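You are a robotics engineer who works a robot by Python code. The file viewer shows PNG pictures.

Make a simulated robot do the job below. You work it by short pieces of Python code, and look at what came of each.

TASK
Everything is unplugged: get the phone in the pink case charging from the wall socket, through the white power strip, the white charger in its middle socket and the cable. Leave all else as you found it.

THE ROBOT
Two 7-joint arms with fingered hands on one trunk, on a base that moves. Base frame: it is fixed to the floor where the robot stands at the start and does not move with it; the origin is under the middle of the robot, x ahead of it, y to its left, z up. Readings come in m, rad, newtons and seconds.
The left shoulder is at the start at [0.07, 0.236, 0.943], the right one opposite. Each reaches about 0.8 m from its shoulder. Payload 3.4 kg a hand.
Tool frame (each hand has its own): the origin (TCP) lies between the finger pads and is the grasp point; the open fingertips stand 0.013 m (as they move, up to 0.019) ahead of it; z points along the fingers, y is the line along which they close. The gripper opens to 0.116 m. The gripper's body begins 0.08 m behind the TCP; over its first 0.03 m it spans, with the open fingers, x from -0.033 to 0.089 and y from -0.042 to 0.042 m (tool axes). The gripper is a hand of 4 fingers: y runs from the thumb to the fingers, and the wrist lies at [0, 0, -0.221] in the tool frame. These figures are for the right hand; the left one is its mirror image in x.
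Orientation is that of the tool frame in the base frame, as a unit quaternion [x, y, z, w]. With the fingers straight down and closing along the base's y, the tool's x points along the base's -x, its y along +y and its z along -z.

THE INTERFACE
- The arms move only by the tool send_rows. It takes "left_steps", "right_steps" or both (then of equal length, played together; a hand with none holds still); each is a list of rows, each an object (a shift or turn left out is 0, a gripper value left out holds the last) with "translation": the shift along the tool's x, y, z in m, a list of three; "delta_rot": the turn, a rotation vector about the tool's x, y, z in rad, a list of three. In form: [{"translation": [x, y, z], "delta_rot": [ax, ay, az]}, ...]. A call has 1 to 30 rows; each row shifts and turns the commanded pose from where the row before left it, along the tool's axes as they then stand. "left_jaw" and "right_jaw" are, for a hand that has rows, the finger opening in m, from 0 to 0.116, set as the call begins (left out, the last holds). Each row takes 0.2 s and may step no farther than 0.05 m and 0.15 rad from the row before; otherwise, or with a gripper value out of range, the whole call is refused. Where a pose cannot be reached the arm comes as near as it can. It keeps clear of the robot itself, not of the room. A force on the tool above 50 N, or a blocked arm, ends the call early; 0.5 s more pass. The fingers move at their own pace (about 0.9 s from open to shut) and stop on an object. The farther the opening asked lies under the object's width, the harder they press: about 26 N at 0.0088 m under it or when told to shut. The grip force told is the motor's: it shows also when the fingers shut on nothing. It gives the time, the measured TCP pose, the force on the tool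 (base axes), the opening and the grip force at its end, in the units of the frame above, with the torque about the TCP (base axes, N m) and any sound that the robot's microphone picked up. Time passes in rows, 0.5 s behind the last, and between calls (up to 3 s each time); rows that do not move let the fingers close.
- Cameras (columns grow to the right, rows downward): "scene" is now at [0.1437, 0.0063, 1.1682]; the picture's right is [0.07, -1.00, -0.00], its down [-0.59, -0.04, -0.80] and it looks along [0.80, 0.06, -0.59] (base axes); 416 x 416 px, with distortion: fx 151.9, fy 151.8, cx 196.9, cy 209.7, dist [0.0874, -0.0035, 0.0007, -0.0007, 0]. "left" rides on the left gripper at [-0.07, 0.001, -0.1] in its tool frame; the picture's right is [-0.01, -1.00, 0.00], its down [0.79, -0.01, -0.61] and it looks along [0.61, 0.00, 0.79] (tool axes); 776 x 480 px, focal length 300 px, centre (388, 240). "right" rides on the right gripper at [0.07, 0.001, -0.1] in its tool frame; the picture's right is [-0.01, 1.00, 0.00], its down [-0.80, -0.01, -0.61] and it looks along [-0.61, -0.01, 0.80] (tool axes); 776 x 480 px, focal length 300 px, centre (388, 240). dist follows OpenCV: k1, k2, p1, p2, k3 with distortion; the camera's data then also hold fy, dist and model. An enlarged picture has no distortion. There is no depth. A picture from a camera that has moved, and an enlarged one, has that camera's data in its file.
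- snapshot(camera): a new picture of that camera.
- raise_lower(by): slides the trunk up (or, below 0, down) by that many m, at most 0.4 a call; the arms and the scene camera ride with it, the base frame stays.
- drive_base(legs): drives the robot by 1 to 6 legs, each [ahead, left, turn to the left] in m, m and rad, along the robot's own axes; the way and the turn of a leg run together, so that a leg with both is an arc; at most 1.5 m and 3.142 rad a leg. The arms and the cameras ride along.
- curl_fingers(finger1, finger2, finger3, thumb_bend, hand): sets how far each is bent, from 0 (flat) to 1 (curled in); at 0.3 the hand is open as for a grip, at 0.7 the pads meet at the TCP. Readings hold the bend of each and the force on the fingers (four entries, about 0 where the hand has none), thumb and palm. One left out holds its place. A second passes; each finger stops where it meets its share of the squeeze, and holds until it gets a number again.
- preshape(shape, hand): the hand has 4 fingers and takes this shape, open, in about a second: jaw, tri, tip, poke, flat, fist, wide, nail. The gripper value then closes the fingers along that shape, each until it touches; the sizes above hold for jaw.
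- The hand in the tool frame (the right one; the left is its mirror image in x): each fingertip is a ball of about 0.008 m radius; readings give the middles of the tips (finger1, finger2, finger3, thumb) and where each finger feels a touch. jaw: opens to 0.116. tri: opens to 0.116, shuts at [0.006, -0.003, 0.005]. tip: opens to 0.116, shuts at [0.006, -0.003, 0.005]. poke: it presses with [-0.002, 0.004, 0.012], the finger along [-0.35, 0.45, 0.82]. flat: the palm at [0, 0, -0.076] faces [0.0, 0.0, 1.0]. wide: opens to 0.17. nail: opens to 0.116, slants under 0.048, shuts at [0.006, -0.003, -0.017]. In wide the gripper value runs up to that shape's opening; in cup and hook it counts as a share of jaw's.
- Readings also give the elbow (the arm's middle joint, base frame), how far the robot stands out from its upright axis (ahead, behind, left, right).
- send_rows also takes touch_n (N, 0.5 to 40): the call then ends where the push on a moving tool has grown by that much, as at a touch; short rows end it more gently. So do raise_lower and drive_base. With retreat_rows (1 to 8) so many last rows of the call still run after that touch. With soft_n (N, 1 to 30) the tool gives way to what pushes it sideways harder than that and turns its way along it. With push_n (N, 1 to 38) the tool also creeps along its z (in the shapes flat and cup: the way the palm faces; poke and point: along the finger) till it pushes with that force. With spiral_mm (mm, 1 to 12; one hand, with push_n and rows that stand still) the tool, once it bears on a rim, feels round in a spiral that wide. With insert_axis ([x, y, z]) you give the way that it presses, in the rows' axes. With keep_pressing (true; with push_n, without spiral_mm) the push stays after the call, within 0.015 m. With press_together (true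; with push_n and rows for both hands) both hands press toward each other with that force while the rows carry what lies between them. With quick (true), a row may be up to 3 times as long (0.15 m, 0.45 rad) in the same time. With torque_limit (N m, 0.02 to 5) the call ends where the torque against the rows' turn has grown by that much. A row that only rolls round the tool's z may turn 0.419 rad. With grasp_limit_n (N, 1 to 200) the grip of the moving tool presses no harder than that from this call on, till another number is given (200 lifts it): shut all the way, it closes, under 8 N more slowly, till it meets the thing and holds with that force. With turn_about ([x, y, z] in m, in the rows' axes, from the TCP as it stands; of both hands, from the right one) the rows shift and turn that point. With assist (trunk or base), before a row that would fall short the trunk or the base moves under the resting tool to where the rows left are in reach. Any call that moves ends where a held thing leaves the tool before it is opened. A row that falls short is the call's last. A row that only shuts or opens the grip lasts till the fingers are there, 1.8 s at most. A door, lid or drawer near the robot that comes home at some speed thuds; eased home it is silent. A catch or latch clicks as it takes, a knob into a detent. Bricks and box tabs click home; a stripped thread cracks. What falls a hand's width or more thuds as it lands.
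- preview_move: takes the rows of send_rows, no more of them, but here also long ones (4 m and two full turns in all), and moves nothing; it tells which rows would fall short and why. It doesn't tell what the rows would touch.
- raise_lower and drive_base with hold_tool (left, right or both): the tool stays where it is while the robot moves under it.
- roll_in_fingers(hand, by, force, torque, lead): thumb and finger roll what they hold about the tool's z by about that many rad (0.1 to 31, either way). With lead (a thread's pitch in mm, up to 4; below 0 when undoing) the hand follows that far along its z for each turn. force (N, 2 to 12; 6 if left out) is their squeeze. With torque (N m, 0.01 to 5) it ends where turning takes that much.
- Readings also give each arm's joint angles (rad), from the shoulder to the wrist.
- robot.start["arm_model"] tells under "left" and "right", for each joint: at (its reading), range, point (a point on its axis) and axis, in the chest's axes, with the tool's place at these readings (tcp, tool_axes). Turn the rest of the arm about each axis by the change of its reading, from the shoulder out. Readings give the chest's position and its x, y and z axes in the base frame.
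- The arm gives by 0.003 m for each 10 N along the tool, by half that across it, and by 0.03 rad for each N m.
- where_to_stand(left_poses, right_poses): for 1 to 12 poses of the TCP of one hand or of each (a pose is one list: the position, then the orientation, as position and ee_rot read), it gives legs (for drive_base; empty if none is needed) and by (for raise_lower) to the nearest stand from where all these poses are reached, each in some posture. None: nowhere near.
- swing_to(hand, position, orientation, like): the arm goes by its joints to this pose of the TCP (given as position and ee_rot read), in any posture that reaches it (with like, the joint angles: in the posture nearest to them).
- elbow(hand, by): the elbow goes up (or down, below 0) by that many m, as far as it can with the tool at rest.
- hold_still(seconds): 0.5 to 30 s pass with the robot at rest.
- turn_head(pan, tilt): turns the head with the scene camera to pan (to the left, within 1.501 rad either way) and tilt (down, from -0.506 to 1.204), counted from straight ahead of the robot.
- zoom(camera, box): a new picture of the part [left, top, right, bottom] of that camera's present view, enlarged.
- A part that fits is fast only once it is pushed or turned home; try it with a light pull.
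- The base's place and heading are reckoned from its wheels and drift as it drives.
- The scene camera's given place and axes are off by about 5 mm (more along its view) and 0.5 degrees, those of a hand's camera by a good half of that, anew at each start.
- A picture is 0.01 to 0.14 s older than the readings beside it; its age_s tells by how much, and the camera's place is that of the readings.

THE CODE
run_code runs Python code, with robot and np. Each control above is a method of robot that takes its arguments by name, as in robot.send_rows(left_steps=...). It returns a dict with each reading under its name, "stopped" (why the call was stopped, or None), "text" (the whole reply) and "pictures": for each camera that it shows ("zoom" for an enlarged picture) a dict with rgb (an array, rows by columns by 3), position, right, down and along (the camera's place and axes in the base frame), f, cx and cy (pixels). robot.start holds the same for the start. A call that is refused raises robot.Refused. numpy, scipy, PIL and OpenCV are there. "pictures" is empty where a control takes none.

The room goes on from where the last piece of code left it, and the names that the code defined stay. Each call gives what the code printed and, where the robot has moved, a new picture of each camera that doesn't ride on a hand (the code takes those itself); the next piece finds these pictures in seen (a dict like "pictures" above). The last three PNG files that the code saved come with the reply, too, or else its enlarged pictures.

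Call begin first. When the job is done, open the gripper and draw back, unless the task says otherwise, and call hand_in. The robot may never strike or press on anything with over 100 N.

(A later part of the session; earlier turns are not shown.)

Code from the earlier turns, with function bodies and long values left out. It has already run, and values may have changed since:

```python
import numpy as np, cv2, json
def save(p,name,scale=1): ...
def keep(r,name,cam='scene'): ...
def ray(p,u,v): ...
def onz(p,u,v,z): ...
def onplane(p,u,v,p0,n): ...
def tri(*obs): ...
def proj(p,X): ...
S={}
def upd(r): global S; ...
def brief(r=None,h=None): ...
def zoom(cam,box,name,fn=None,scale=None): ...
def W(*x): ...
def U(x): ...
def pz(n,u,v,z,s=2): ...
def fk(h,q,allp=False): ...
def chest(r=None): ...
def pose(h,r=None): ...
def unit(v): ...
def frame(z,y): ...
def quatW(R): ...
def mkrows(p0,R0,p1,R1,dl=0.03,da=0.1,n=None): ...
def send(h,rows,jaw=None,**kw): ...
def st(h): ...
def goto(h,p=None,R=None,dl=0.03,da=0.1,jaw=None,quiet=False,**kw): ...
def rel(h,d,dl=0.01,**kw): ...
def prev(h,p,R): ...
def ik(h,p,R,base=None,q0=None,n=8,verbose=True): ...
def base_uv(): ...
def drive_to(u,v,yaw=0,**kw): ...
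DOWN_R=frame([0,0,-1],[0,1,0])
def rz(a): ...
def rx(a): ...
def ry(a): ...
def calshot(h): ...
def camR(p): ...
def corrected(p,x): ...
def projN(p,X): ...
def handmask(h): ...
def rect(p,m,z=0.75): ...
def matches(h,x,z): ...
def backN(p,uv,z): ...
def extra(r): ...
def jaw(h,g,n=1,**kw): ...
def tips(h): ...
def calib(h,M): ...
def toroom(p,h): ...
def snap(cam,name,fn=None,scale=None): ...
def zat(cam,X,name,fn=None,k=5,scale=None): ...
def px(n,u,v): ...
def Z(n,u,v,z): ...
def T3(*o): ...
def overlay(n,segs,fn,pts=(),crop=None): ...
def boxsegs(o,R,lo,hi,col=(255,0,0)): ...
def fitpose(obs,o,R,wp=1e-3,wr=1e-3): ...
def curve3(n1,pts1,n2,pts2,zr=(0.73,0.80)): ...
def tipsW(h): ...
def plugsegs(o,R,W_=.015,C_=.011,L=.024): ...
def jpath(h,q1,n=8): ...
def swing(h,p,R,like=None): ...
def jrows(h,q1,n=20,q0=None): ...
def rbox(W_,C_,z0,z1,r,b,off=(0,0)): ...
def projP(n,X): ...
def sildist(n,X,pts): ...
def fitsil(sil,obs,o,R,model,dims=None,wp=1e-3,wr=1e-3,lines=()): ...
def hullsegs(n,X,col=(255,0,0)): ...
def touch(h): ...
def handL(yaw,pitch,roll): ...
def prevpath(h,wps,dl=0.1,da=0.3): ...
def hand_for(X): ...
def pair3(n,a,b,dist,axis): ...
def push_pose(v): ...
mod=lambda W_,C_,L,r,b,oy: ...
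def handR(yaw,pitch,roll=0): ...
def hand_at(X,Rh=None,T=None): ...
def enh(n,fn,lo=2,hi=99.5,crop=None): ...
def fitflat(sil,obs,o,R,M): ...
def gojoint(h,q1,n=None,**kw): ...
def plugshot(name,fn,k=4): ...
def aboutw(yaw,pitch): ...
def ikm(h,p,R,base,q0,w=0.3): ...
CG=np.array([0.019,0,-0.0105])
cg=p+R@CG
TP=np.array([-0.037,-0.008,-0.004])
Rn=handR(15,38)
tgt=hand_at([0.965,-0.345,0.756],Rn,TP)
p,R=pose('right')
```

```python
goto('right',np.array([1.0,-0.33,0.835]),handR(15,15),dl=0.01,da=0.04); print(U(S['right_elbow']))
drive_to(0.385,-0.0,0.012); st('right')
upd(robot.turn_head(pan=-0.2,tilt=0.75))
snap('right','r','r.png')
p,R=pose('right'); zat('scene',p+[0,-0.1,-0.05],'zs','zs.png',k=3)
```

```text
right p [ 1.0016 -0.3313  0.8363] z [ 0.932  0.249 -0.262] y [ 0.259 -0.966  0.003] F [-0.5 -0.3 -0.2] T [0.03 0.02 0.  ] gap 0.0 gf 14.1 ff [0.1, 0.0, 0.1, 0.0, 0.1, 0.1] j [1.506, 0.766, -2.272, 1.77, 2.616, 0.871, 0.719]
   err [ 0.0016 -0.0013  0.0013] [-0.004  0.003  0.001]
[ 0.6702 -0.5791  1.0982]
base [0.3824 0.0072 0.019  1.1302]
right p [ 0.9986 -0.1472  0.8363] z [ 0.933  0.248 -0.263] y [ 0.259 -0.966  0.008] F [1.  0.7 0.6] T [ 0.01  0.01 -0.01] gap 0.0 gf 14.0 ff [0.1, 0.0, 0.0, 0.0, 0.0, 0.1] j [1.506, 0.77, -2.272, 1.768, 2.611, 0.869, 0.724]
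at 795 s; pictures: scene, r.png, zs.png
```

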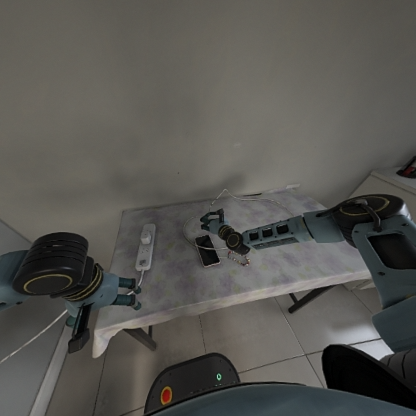

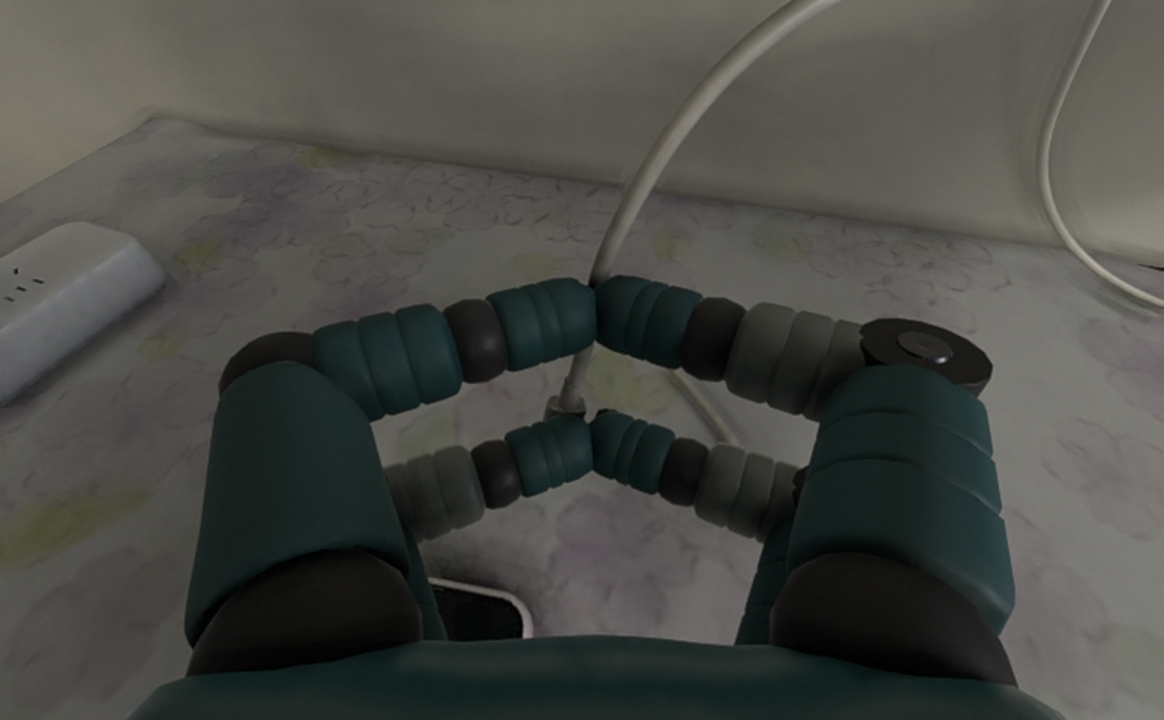

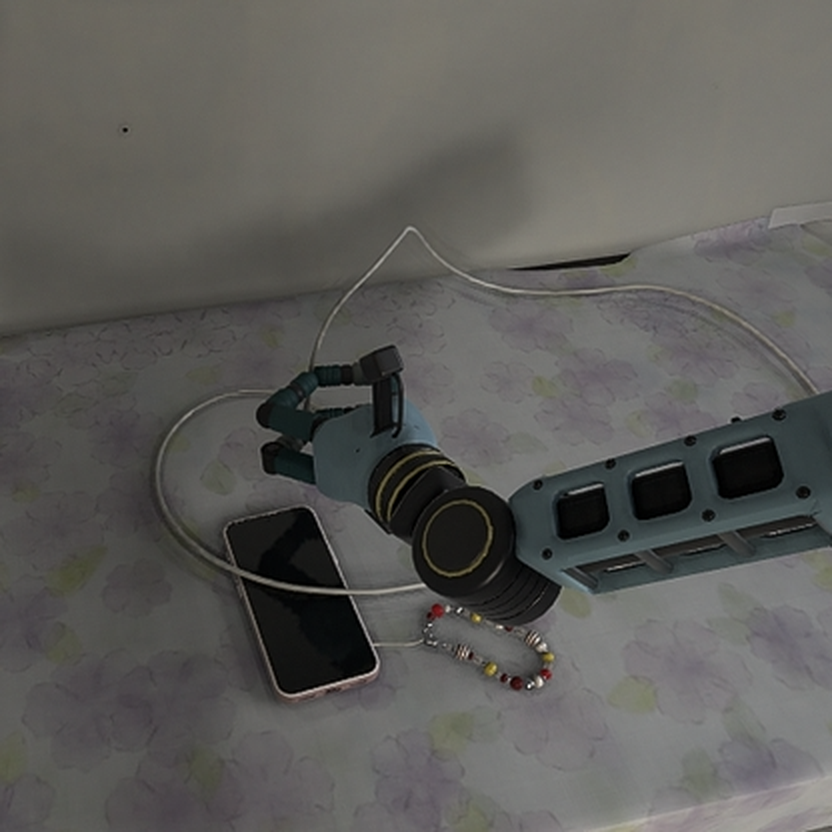

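```python
goto('right',np.array([0.965,0.01,0.836]),handR(15,15),dl=0.01,da=0.04); print(U(S['right_elbow']))
snap('right','r','r.png')
p,R=pose('right'); zat('scene',p+[0,-0.15,-0.05],'zs','zs.png',k=3)
```

```text
right p [0.9659 0.0085 0.8371] z [ 0.932  0.252 -0.26 ] y [ 0.262 -0.965  0.003] F [ 0.9 -0.  -0.5] T [ 0.03  0.06 -0.03] gap 0.0 gf 14.1 ff [0.1, 0.0, 0.1, 0.1, 0.1, 0.1] j [1.216, 0.433, -1.927, 1.709, 2.81, 1.114, 0.353]
   err [ 0.0009 -0.0015  0.0011] [-0.003  0.     0.003]
[ 0.6981 -0.3148  1.0311]
at 801 s; pictures: scene, r.png, zs.png
```

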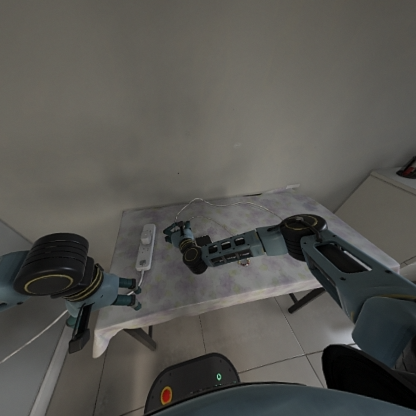

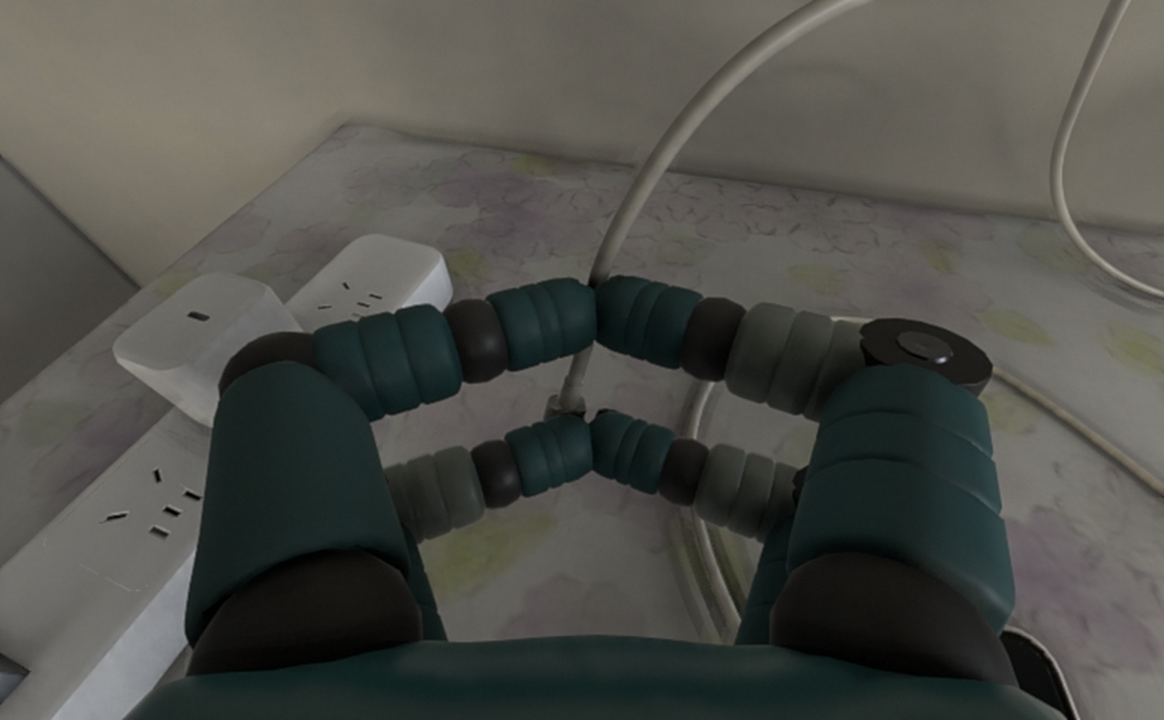

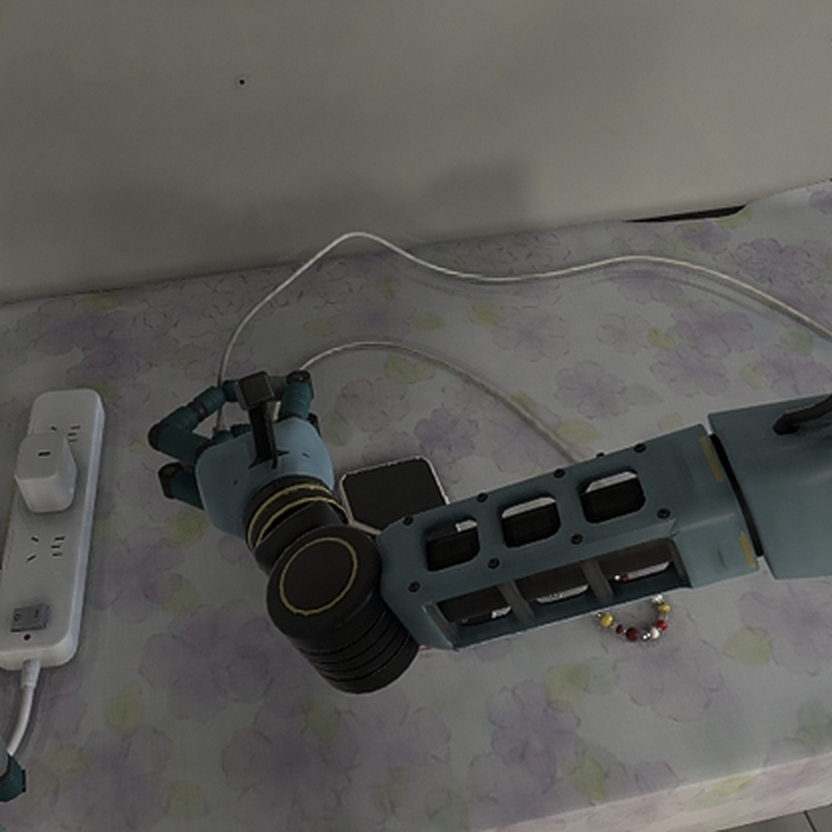

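```python
goto('right',np.array([0.94,0.01,0.81]),handR(25,20),dl=0.008,da=0.04)
r=rel('right',(0,0,-0.022),dl=0.003,touch_n=2.5)
snap('right','r0','r0.png')
jaw('right',0.03,8)
snap('right','r','r.png')
p,R=pose('right'); zat('scene',p+[0,-0.1,-0.0],'zs','zs.png',k=3)
```

```text
right p [0.9397 0.0117 0.8089] z [ 0.853  0.394 -0.341] y [ 0.418 -0.908 -0.003] F [ 0.   0.4 -1.2] T [ 0.03 -0.04  0.01] gap 0.0 gf 14.0 ff [0.1, 0.0, 0.0, 0.0, 0.1, 0.1] j [1.223, 0.522, -1.976, 1.77, 2.772, 0.927, 0.347]
   err [-0.0003  0.0017 -0.0011] [ 0.004 -0.    -0.005]
right p [0.9393 0.0102 0.7882] z [ 0.853  0.394 -0.341] y [ 0.418 -0.908 -0.003] F [ 0.1 -0.8  0.7] T [ 0.02  0.04 -0.01] gap 0.0 gf 14.0 ff [0.0, 0.0, 0.0, 0.0, 0.0, 0.1] j [1.196, 0.492, -2.002, 1.709, 2.723, 0.918, 0.403]
at 810 s; pictures: scene, r0.png, r.png, zs.png
```

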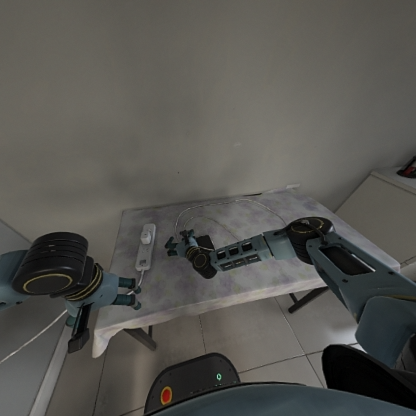

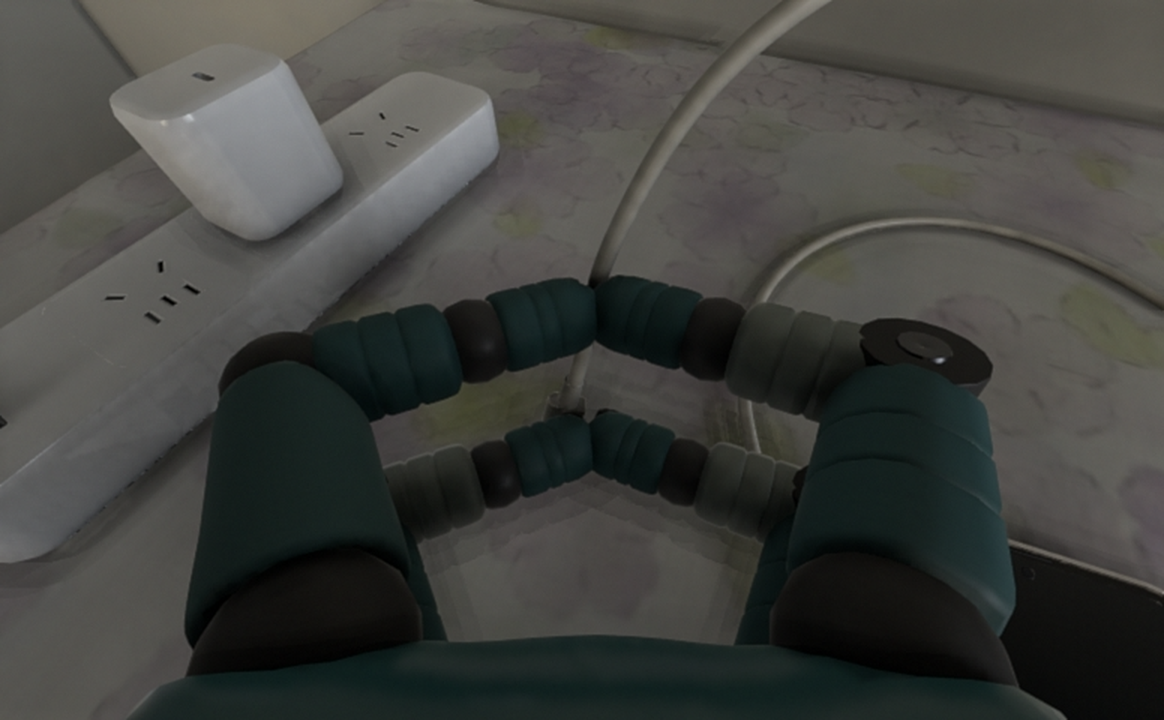

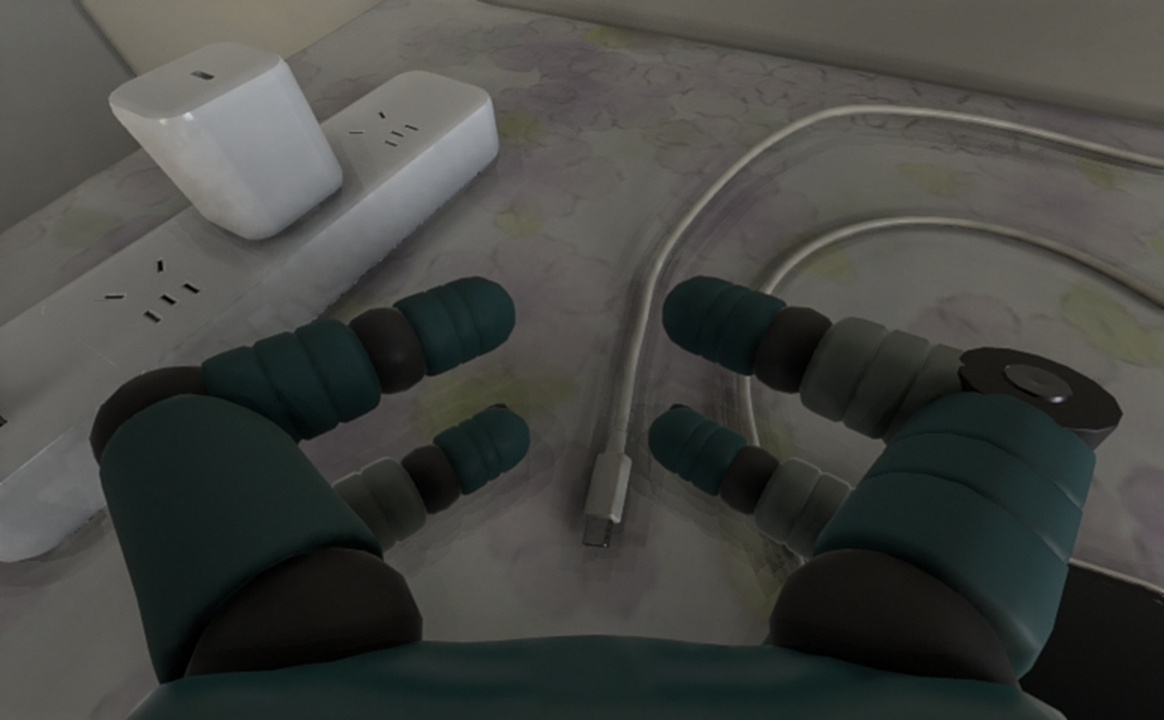

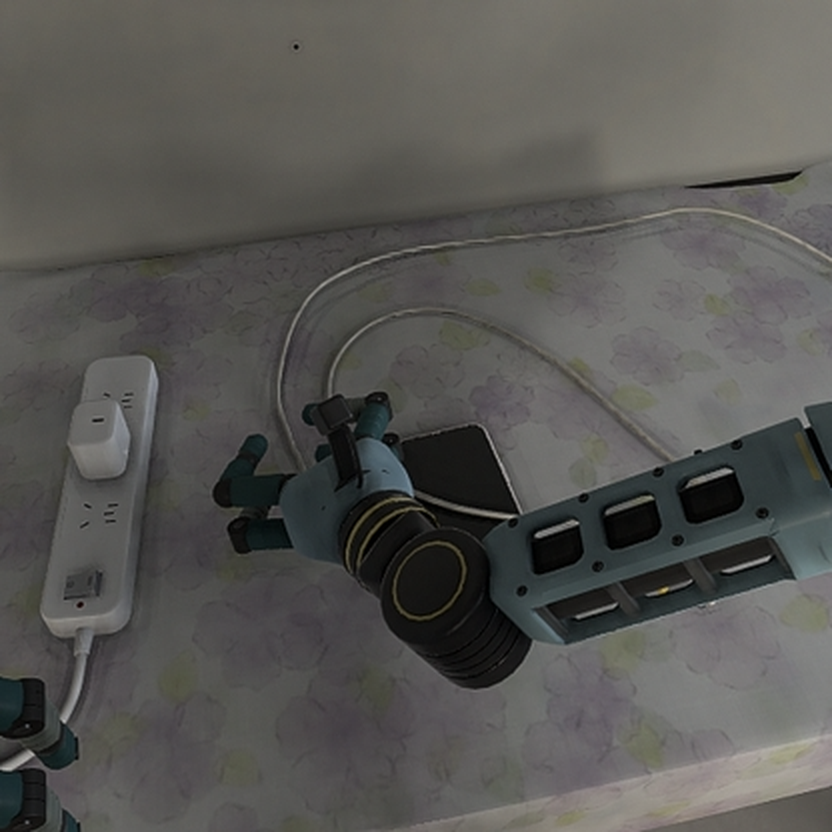

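```python
X2=Z('r',608,487,0.755); print(X2)
zat('right',X2,'ga','ga.png',k=5)
p,R=pose('right')
goto('right',np.array([0.93,-0.03,0.87]),handR(45,20),dl=0.015,da=0.06)
zat('right',X2,'gb','gb.png',k=5)
zat('scene',X2+[0.05,0,0],'zs','zs.png',k=6)
```

```text
[ 0.9175 -0.0078  0.755 ]
right p [ 0.9286 -0.029   0.8698] z [ 0.665  0.662 -0.347] y [ 0.706 -0.708  0.002] F [1.3 0.3 0.3] T [-0.    0.02 -0.02] gap 0.0302 gf 0.1 ff [0.0, 0.1, 0.0, 0.0, 0.1, 0.0] j [1.438, 0.857, -2.014, 1.934, 2.625, 0.387, 0.377]
   err [-0.0014  0.001  -0.0002] [-0.005  0.002 -0.001]
at 812 s; pictures: scene, ga.png, gb.png, zs.png
```

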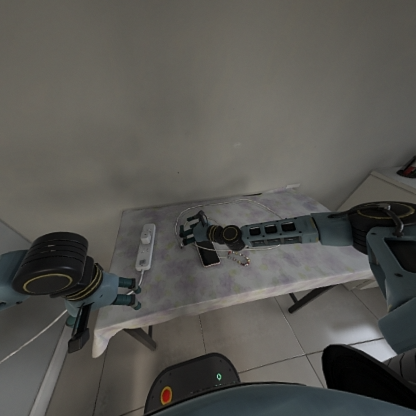

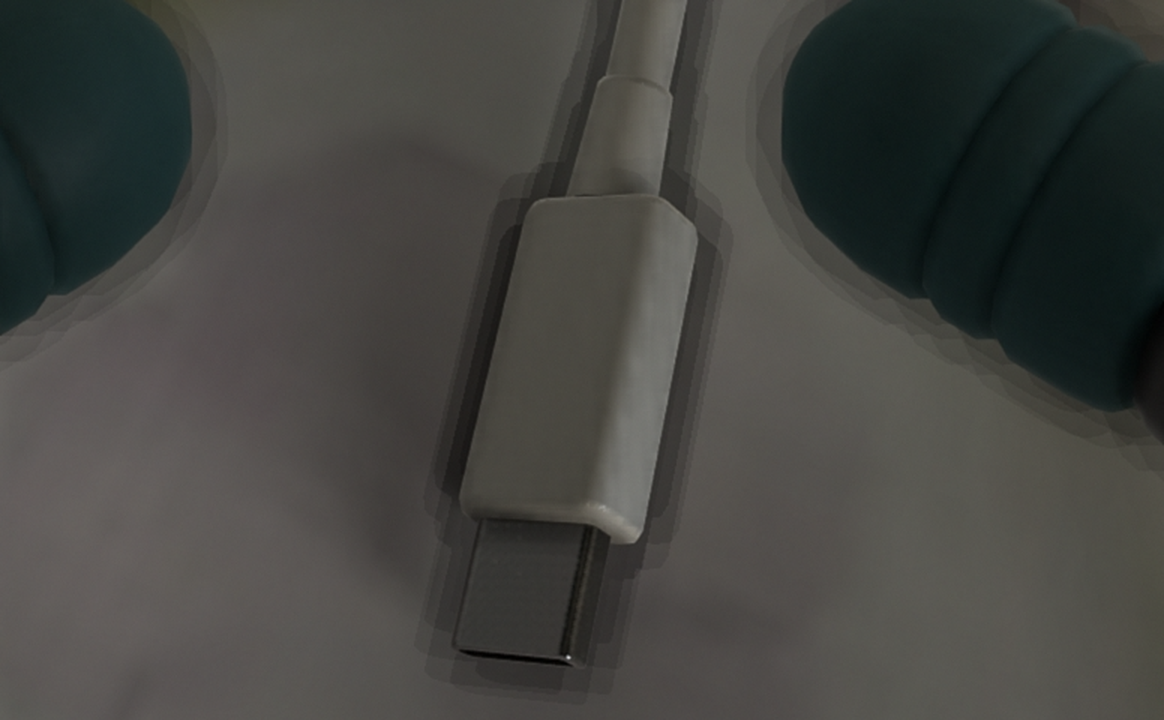

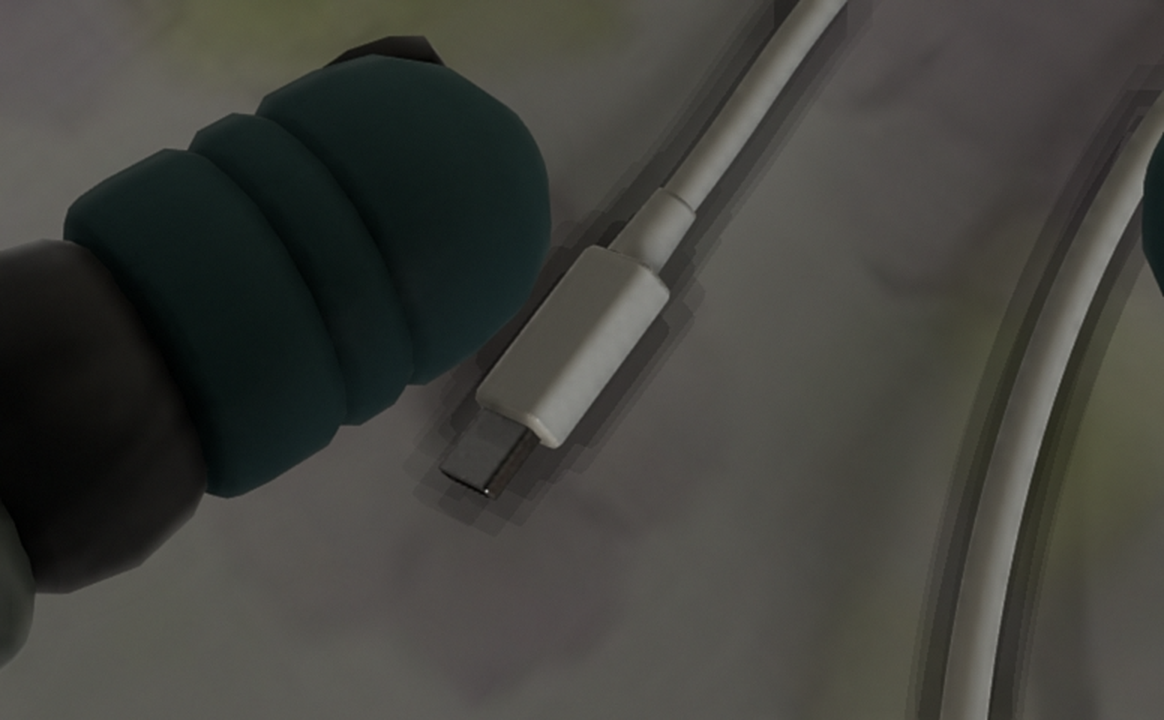

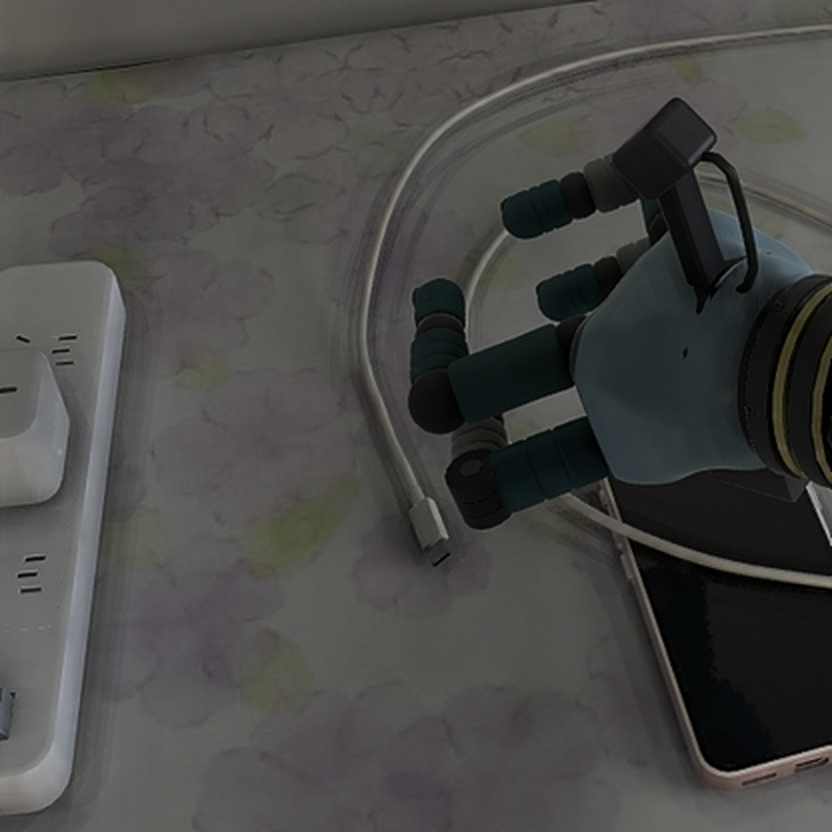

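```python
print(base_uv())
Rg=rz(5)@DOWN_R
sol=ik('right',np.array([0.85,0.0,0.88]),Rg,q0=np.array([1.5,0.6,-1.6,1.7,1.5,-1.3,-0.6]),n=1)
jpath('right',sol[0][1],6)
B=(0.543,-0.037,0,1.126)
print('pick'); ikm('right',np.array([1.01,0.012,0.742]),Rg,B,np.array([1.5,0.6,-1.6,1.7,1.5,-1.3,-0.6]))
print('hold')
for T in [(0.95,-0.06,0.88),(0.9,-0.1,0.88),(0.95,-0.15,0.88)]:
    ikm('right',np.array(T),rz(-90)@DOWN_R,B,np.array([1.5,0.6,-1.6,1.7,1.5,-1.3,1.0]))
print('recv'); RL=handL(0,40,90); print(RL)
for roll in (90,-90):
    print(roll,handL(0,40,roll)[:,0]); ik('left',np.array([0.95,0.02,0.87]),handL(0,40,roll),base=B,n=4)
print('insert')
for B2 in [B,(0.543,-0.037,-0.3,1.126),(0.5,-0.0,0,1.126)]:
    ikm('left',np.array([0.96,0.13,0.86]),handL(-96,20,0),B2,np.array([1.2,0.4,-2.0,1.5,1.0,0.3,1.7]))
    ikm('left',np.array([0.96,0.13,0.86]),handL(-96,20,0),B2,np.array([0.9,0.3,-1.3,1.5,1.3,-1.0,1.0]))
```

```text
[0.3824 0.0074 0.019  1.1316]
  margin 0.56 [ 1.6   0.3  -1.7   1.52  1.61 -1.45 -0.42] elbow [ 0.73 -0.28  1.14]
tcp [ 0.93 -0.03  0.87] cam [ 0.88 -0.08  0.98] wrist [ 0.78 -0.18  0.95] elbow [ 0.65 -0.41  1.09]
tcp [0.89 0.03 0.89] cam [ 0.85 -0.01  1.  ] wrist [ 0.8  -0.15  0.97] elbow [ 0.67 -0.39  1.1 ]
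tcp [0.86 0.07 0.89] cam [0.81 0.02 1.  ] wrist [ 0.82 -0.12  0.99] elbow [ 0.69 -0.37  1.1 ]
tcp [0.83 0.08 0.88] cam [0.78 0.04 0.98] wrist [ 0.83 -0.09  1.02] elbow [ 0.7  -0.35  1.11]
tcp [0.82 0.06 0.86] cam [0.76 0.03 0.97] wrist [ 0.84 -0.06  1.05] elbow [ 0.71 -0.33  1.12]
tcp [0.83 0.03 0.86] cam [0.76 0.01 0.97] wrist [ 0.85 -0.03  1.07] elbow [ 0.72 -0.3   1.13]
tcp [ 0.85 -0.    0.88] cam [ 0.77 -0.01  0.98] wrist [ 0.85 -0.    1.1 ] elbow [ 0.73 -0.28  1.14]
pick
(0.543, -0.037, 0, 1.126) err 0.000 margin 0.42 [ 1.23  0.01 -1.65  1.14  1.3  -1.36 -0.49] elbow [ 0.87 -0.25  1.03]
hold
(0.543, -0.037, 0, 1.126) err 0.000 margin 0.68 [ 1.77  0.37 -1.85  1.81  1.71 -1.33  1.4 ] elbow [ 0.87 -0.35  1.17]
(0.543, -0.037, 0, 1.126) err 0.000 margin 0.42 [ 1.79  0.55 -1.86  2.1   1.65 -1.32  1.51] elbow [ 0.85 -0.39  1.17]
(0.543, -0.037, 0, 1.126) err 0.000 margin 0.52 [ 1.77  0.69 -1.87  1.99  1.65 -1.35  1.27] elbow [ 0.84 -0.43  1.16]
recv
[[-0.      0.6428  0.766 ]
 [ 1.      0.      0.    ]
 [-0.      0.766  -0.6428]]
90 [-0.  1. -0.]
  margin 0.15 [ 0.08  0.27 -0.91  2.37 -0.47 -1.65  0.81] elbow [0.65 0.25 0.86]
  margin 0.15 [-0.09  0.12 -0.81  2.37  2.56  1.55 -2.51] elbow [0.61 0.21 0.85]
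-90 [-0. -1. -0.]
  margin 0.15 [ 1.45  0.49 -1.93  2.37  0.38 -1.7  -1.17] elbow [0.86 0.3  1.09]
  margin 0.15 [ 1.76  0.34 -2.16  2.37 -2.58  1.57  2.23] elbow [0.87 0.27 1.16]
  margin 0.15 [ 0.19  0.34 -0.98  2.37 -0.39 -1.7  -2.23] elbow [0.68 0.27 0.87]
insert
(0.543, -0.037, 0, 1.126) err 0.001 margin 0.35 [ 1.52  1.13 -2.12  1.62 -0.14  1.05  2.65] elbow [0.75 0.44 1.11]
(0.543, -0.037, 0, 1.126) err 0.000 margin 0.65 [ 0.3   0.92 -0.47  1.62  2.17 -1.36  0.03] elbow [0.69 0.41 0.97]
(0.543, -0.037, -0.3, 1.126) err 0.000 margin 0.67 [-0.37  1.81 -0.46  1.83  0.13  1.03  2.33] elbow [0.8  0.41 1.17]
(0.543, -0.037, -0.3, 1.126) err 0.000 margin 0.60 [-0.52  0.87  0.39  1.83  2.16 -1.41  0.01] elbow [0.68 0.39 0.97]
(0.5, -0.0, 0, 1.126) err 0.001 margin 0.36 [ 1.53  0.93 -2.14  1.47 -0.03  1.03  2.65] elbow [0.75 0.44 1.1 ]
(0.5, -0.0, 0, 1.126) err 0.000 margin 0.68 [ 0.53  0.8  -0.64  1.47  2.14 -1.33  0.06] elbow [0.69 0.42 0.96]
at 812 s; pictures: none, as the robot has not moved
```

```python
goto('right',np.array([0.91,-0.04,0.90]),handR(45,20),dl=0.015,quiet=True)
gojoint('right',sol[0][1])
goto('right',np.array([0.85,0.04,0.88]),Rg,quiet=True)
drive_to(0.543,-0.03,0.0)
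goto('right',np.array([1.0,0.012,0.82]),Rg,dl=0.02)
upd(robot.turn_head(pan=0.1,tilt=0.85))
snap('right','ra','ra.png'); snap('scene','s','s.png')
```

```text
right p [0.8533 0.0004 0.8766] z [ 0.001  0.004 -1.   ] y [-0.086  0.996  0.004] F [ 0.4 -0.2 -0.1] T [-0.01  0.01 -0.01] gap 0.0302 gf 0.0 ff [0.0, 0.1, 0.0, 0.0, 0.0, 0.1] j [1.885, 0.213, -2.059, 1.529, 1.918, -1.18, -0.469]
base [ 0.5416 -0.0302  0.      1.1317]
right p [1.0002 0.0121 0.8203] z [ 0.002 -0.002 -1.   ] y [-0.086  0.996 -0.002] F [ 0.3 -0.7  0.1] T [-0.01 -0.03  0.01] gap 0.0302 gf 0.0 ff [0.0, 0.0, 0.1, 0.1, 0.0, 0.0] j [1.773, 0.002, -2.1, 1.379, 1.897, -1.108, -0.41]
   err [0.0002 0.0001 0.0003] [-0.002 -0.002 -0.001]
at 824 s; pictures: scene, ra.png, s.png
```

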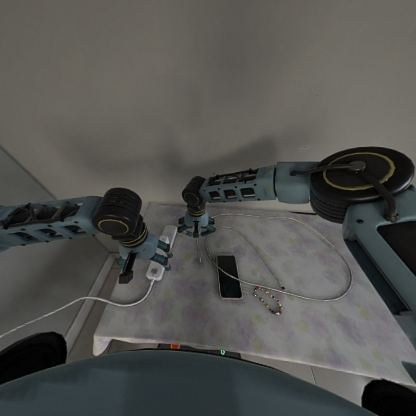

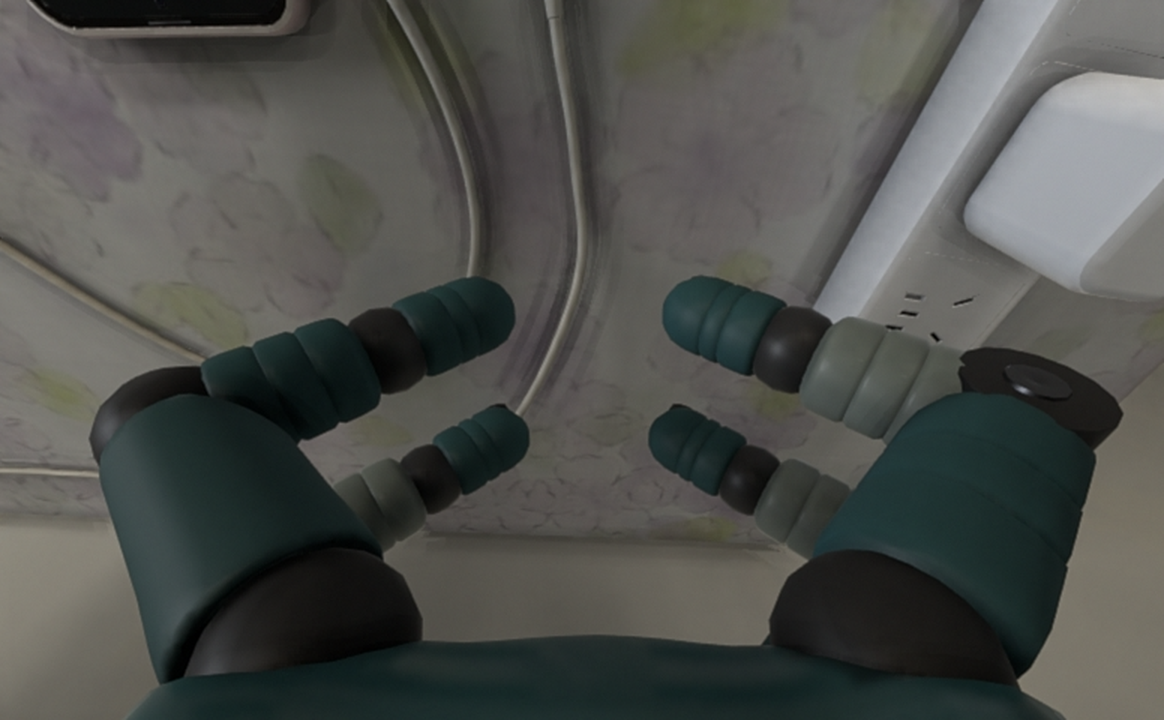

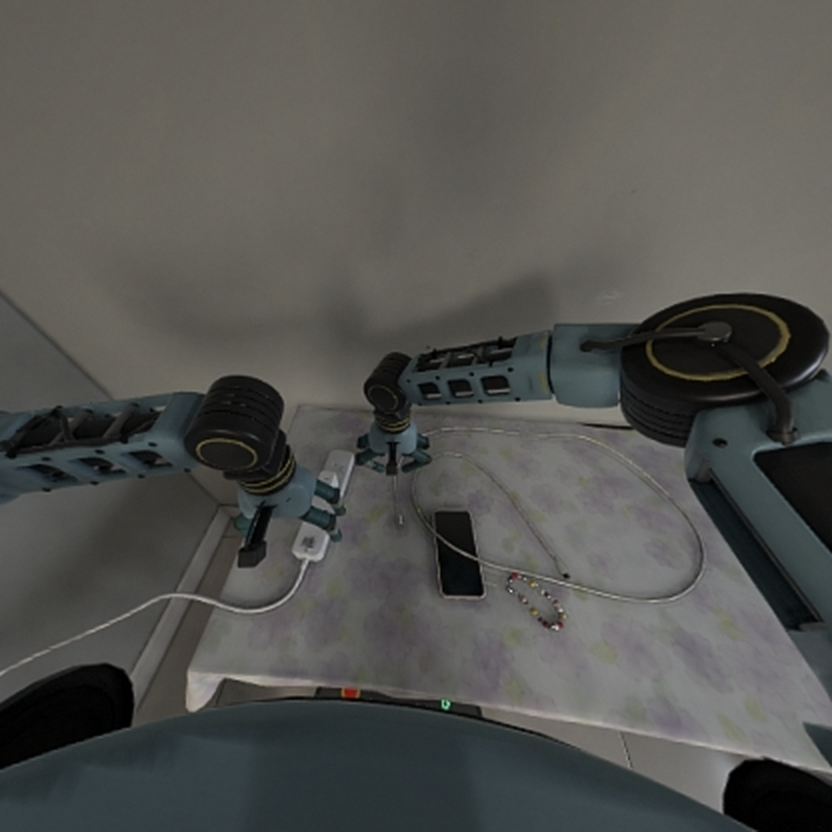

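```python
pts=[(553,18),(560,60),(568,100),(576,150),(581,200),(583,250),(574,300),(555,350)]
C=np.array([Z('ra',*uv,0.753) for uv in pts]); s=np.r_[0,np.cumsum(np.linalg.norm(np.diff(C,axis=0),axis=1))]
print(np.c_[C,s].round(4))
f=lambda t: np.array([np.interp(t,s,C[:,i]) for i in range(3)])
A=f(0.052); Bp=f(0.090); hd=np.degrees(np.arctan2(*(Bp-A)[1::-1])); print(A,Bp,hd)
Rg=rz(hd)@DOWN_R; M=(A+Bp)/2
goto('right',np.array([M[0],M[1],0.742+0.022]),Rg,dl=0.015,jaw=0.02)
snap('right','rb','rb.png')
overlay('rb',[(C[i],C[i+1]) for i in range(len(C)-1)],'rb.png')
```

```text
[[ 0.9344 -0.0036  0.753   0.    ]
 [ 0.9442 -0.0011  0.753   0.0101]
 [ 0.9544  0.0019  0.753   0.0208]
 [ 0.9686  0.0055  0.753   0.0355]
 [ 0.9849  0.0085  0.753   0.052 ]
 [ 1.0036  0.0107  0.753   0.0708]
 [ 1.0255  0.0088  0.753   0.0928]
 [ 1.0516  0.0022  0.753   0.1197]]
[0.9849 0.0085 0.753 ] [1.0227 0.0091 0.753 ] 0.9393238166377156
right p [1.0029 0.0088 0.7633] z [-0.008 -0.001 -1.   ] y [-0.016  1.    -0.001] F [ 0.1 -1.3  0.3] T [ 0.01  0.   -0.03] gap 0.0197 gf 0.1 ff [0.0, 0.1, 0.0, 0.0, 0.0, 0.0] j [1.662, -0.054, -2.189, 1.269, 1.885, -1.016, -0.382]
   err [-0.0009  0.0001 -0.0007] [-0.001  0.008 -0.001]
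at 826 s; pictures: scene, rb.png
```

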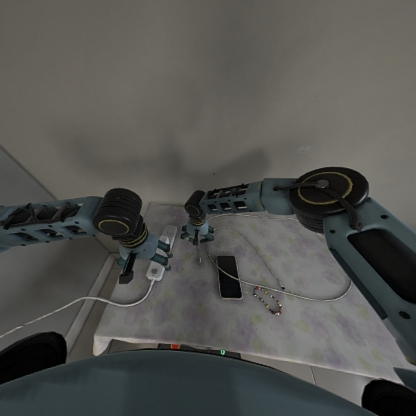

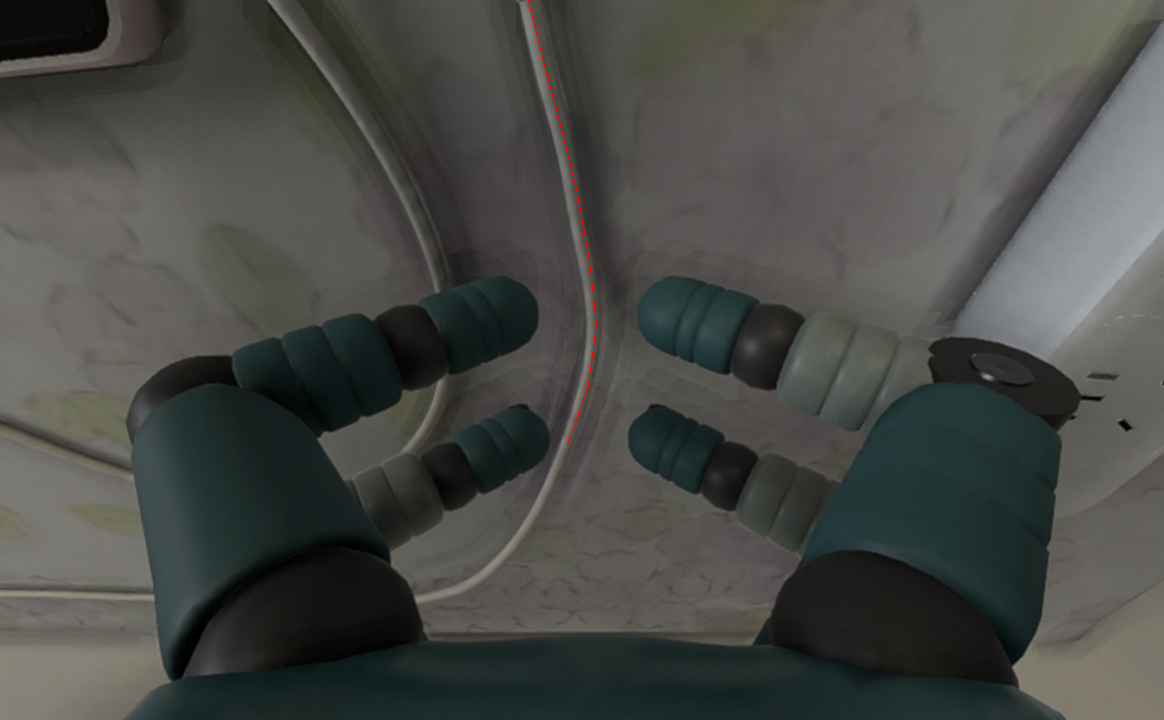

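```python
goto('right',np.array([M[0],M[1]-0.0005,0.748]),Rg,dl=0.01,quiet=True)
r=rel('right',(0,0,-0.01),dl=0.002,touch_n=3)
r=send('right',[{}]*3,push_n=3)
r=send('right',[{}]*10,0.0,grasp_limit_n=10,push_n=3)
st('right'); touch('right'); print(S['right_fingertips'])
r=rel('right',(0,0,0.032),dl=0.008); touch('right')
snap('right','r','r.png')
p,R=pose('right'); zat('scene',p+[-0.03,0,-0.0],'zs','zs.png',k=6)
```

```text
STOPPED: stopped in row 5 (right hand): the force on the tool changed by as much as was asked; the commanded pose now lies on the row's line, as far along as the tool got
  >> stopped in row 5 (right hand): the force on the tool changed by as much as was asked; the commanded pose now lies on the row's line, as far along as the tool got
right p [1.0048 0.0078 0.7425] z [ 0.002  0.    -1.   ] y [-0.014  1.     0.   ] F [0.2 0.4 0. ] T [-0.   -0.03  0.02] gap 0.0198 gf 0.1 ff [0.0, 0.0, 0.0, 0.0, 0.0, 0.0] j [1.613, -0.066, -2.204, 1.234, 1.852, -0.99, -0.38]
right p [1.0043 0.0085 0.7425] z [ 0.002  0.    -1.   ] y [-0.014  1.     0.   ] F [ 0.6 -1.1  2.4] T [ 0.03 -0.    0.04] gap 0.0004 gf 10.3 ff [0.0, 0.0, 0.1, 0.1, 0.0, 0.0] j [1.611, -0.068, -2.203, 1.232, 1.85, -0.991, -0.38]
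[]
[[0.0184, 0.0072, -0.0172], [-0.0189, 0.0093, -0.0168], [-0.0192, -0.0078, -0.0169], [0.0189, -0.0049, -0.0166]]
right p [1.0035 0.0076 0.7734] z [ 0.002  0.    -1.   ] y [-0.014  1.     0.   ] F [-0.6 -0.9  0.8] T [-0.01 -0.01 -0.02] gap 0.0004 gf 10.3 ff [0.0, 0.1, 0.0, 0.0, 0.0, 0.0] j [1.676, -0.031, -2.159, 1.299, 1.861, -1.037, -0.363]
[]
at 832 s; pictures: scene, r.png, zs.png
```

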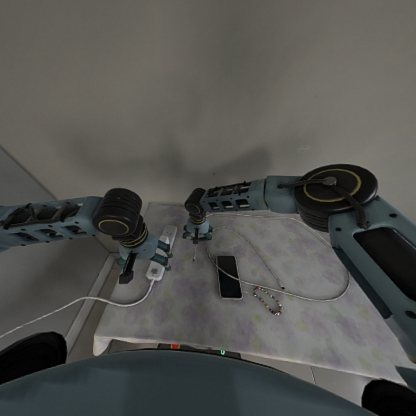

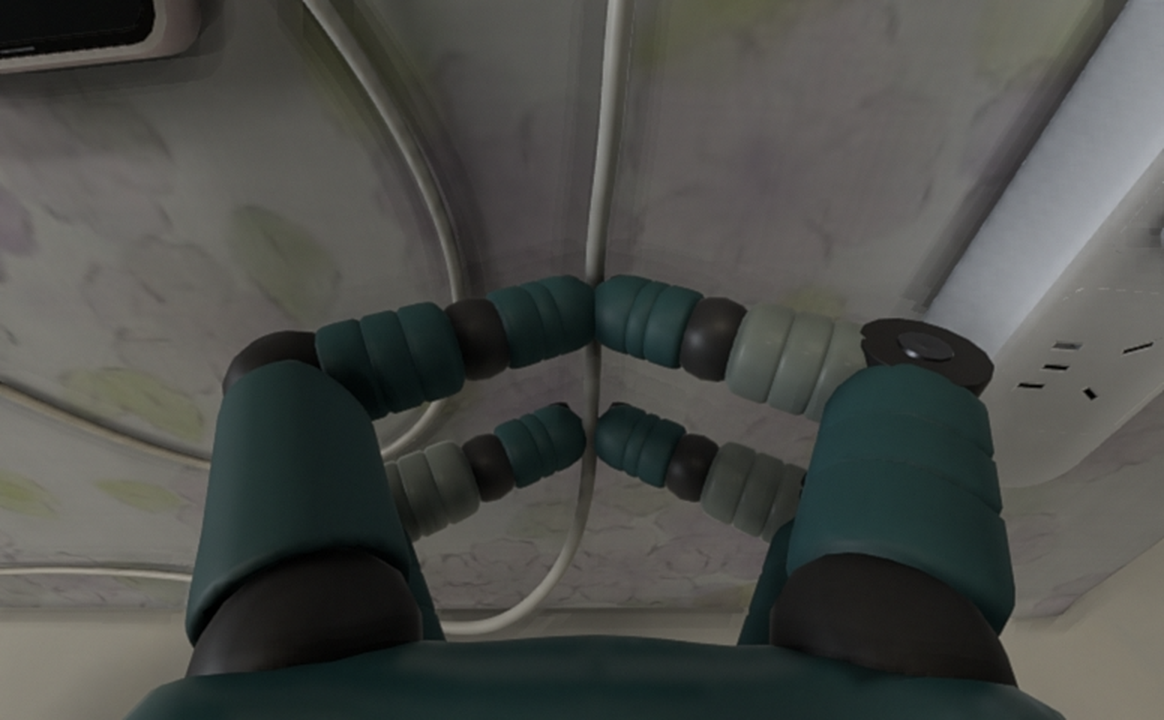

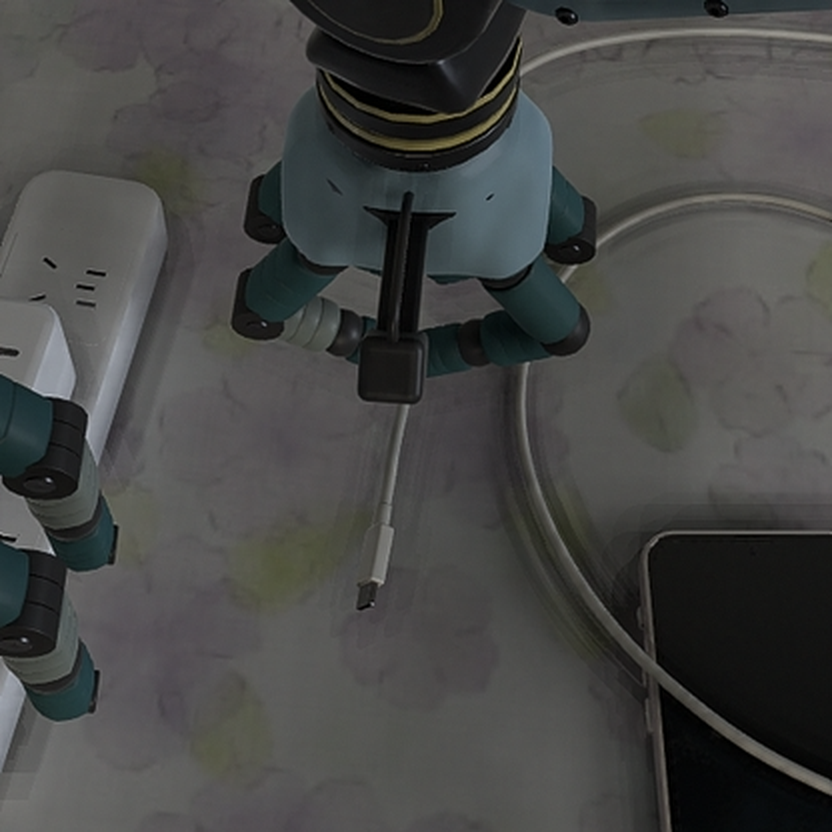

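```python
jaw('right',0.0,5,grasp_limit_n=22); print(S['right_fingertips']); touch('right')
p,R=pose('right')
goto('right',p+[-0.01,-0.02,0.10],R,dl=0.012)
snap('right','r','r.png')
p,R=pose('right'); zat('scene',p+[-0.03,0,-0.0],'zs','zs.png',k=4)
B=(0.47,-0.02,0,1.13)
for yaw in (0,30,50):
    print(yaw); ik('right',np.array([1.0,-0.02,0.97]),handR(yaw,0,180),base=B,n=5)
print('left'); 
for yaw in (-40,-60,-96):
    ikm('left',np.array([0.99,-0.02,0.90]),handL(yaw,10,0),B,np.array([0.5,0.8,-0.6,1.5,2.1,-1.0,0.0]))
ikm('left',np.array([0.96,0.13,0.86]),handL(-96,15,0),B,np.array([0.5,0.8,-0.6,1.5,2.1,-1.0,0.0]))
st('left')
```

```text
[[0.0184, 0.0072, -0.0172], [-0.019, 0.0077, -0.0174], [-0.0185, -0.0071, -0.0168], [0.0189, -0.0049, -0.0166]]
[]
right p [ 0.9949 -0.0117  0.8735] z [ 0.002  0.002 -1.   ] y [-0.014  1.     0.002] F [-0.1  0.3  0.1] T [0. 0. 0.] gap 0.0004 gf 21.3 ff [0.0, 0.0, 0.0, 0.0, 0.0, 0.0] j [1.908, 0.115, -2.068, 1.525, 1.955, -1.155, -0.34]
   err [0.0015 0.0004 0.0001] [0.002 0.    0.   ]
0
  margin 0.57 [ 0.57  0.28 -1.2   1.94 -0.84 -1.35 -0.28] elbow [ 0.69 -0.31  0.91]
  margin 0.00 [ 1.18  0.34 -1.75  1.94  2.7   1.67 -3.  ] elbow [ 0.78 -0.32  1.02]
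30
  margin 0.42 [ 0.69  0.7  -1.22  2.09 -0.59 -0.72 -0.13] elbow [ 0.69 -0.41  0.96]
  margin 0.30 [ 1.44  0.68 -1.99  2.09  2.55  1.02 -2.7 ] elbow [ 0.76 -0.41  1.09]
  margin 0.42 [ 0.39  0.56 -0.91  2.09 -0.48 -0.59 -0.48] elbow [ 0.65 -0.38  0.91]
50
  margin 0.53 [ 0.56  0.76 -0.95  1.98  0.13 -0.14 -0.82] elbow [ 0.67 -0.43  0.96]
left
(0.47, -0.02, 0, 1.13) err 0.001 margin 0.37 [ 1.36  0.75 -1.99  2.01  2.49  0.7   0.45] elbow [0.75 0.38 1.07]
(0.47, -0.02, 0, 1.13) err 0.000 margin 0.68 [ 0.55  0.74 -0.94  1.84  1.66 -0.27  0.76] elbow [0.66 0.38 0.95]
(0.47, -0.02, 0, 1.13) err 0.000 margin 0.74 [ 0.73  0.39 -0.72  1.17  2.09 -1.27  0.08] elbow [0.73 0.3  0.95]
(0.47, -0.02, 0, 1.13) err 0.000 margin 0.56 [ 0.63  0.72 -0.68  1.19  2.23 -1.45 -0.08] elbow [0.68 0.38 0.97]
left p [0.8394 0.1367 0.9038] z [ 0.004  0.001 -1.   ] y [ 0.076 -0.997 -0.   ] F [-0.6 -0.6 -0.4] T [ 0.01 -0.01 -0.03] gap 0.0997 gf 0.1 ff [0.1, 0.0, 0.0, 0.1, 0.0, 0.1] j [1.225, 1.042, -1.25, 2.508, 1.477, -1.721, -0.063]
at 836 s; pictures: scene, r.png, zs.png
```

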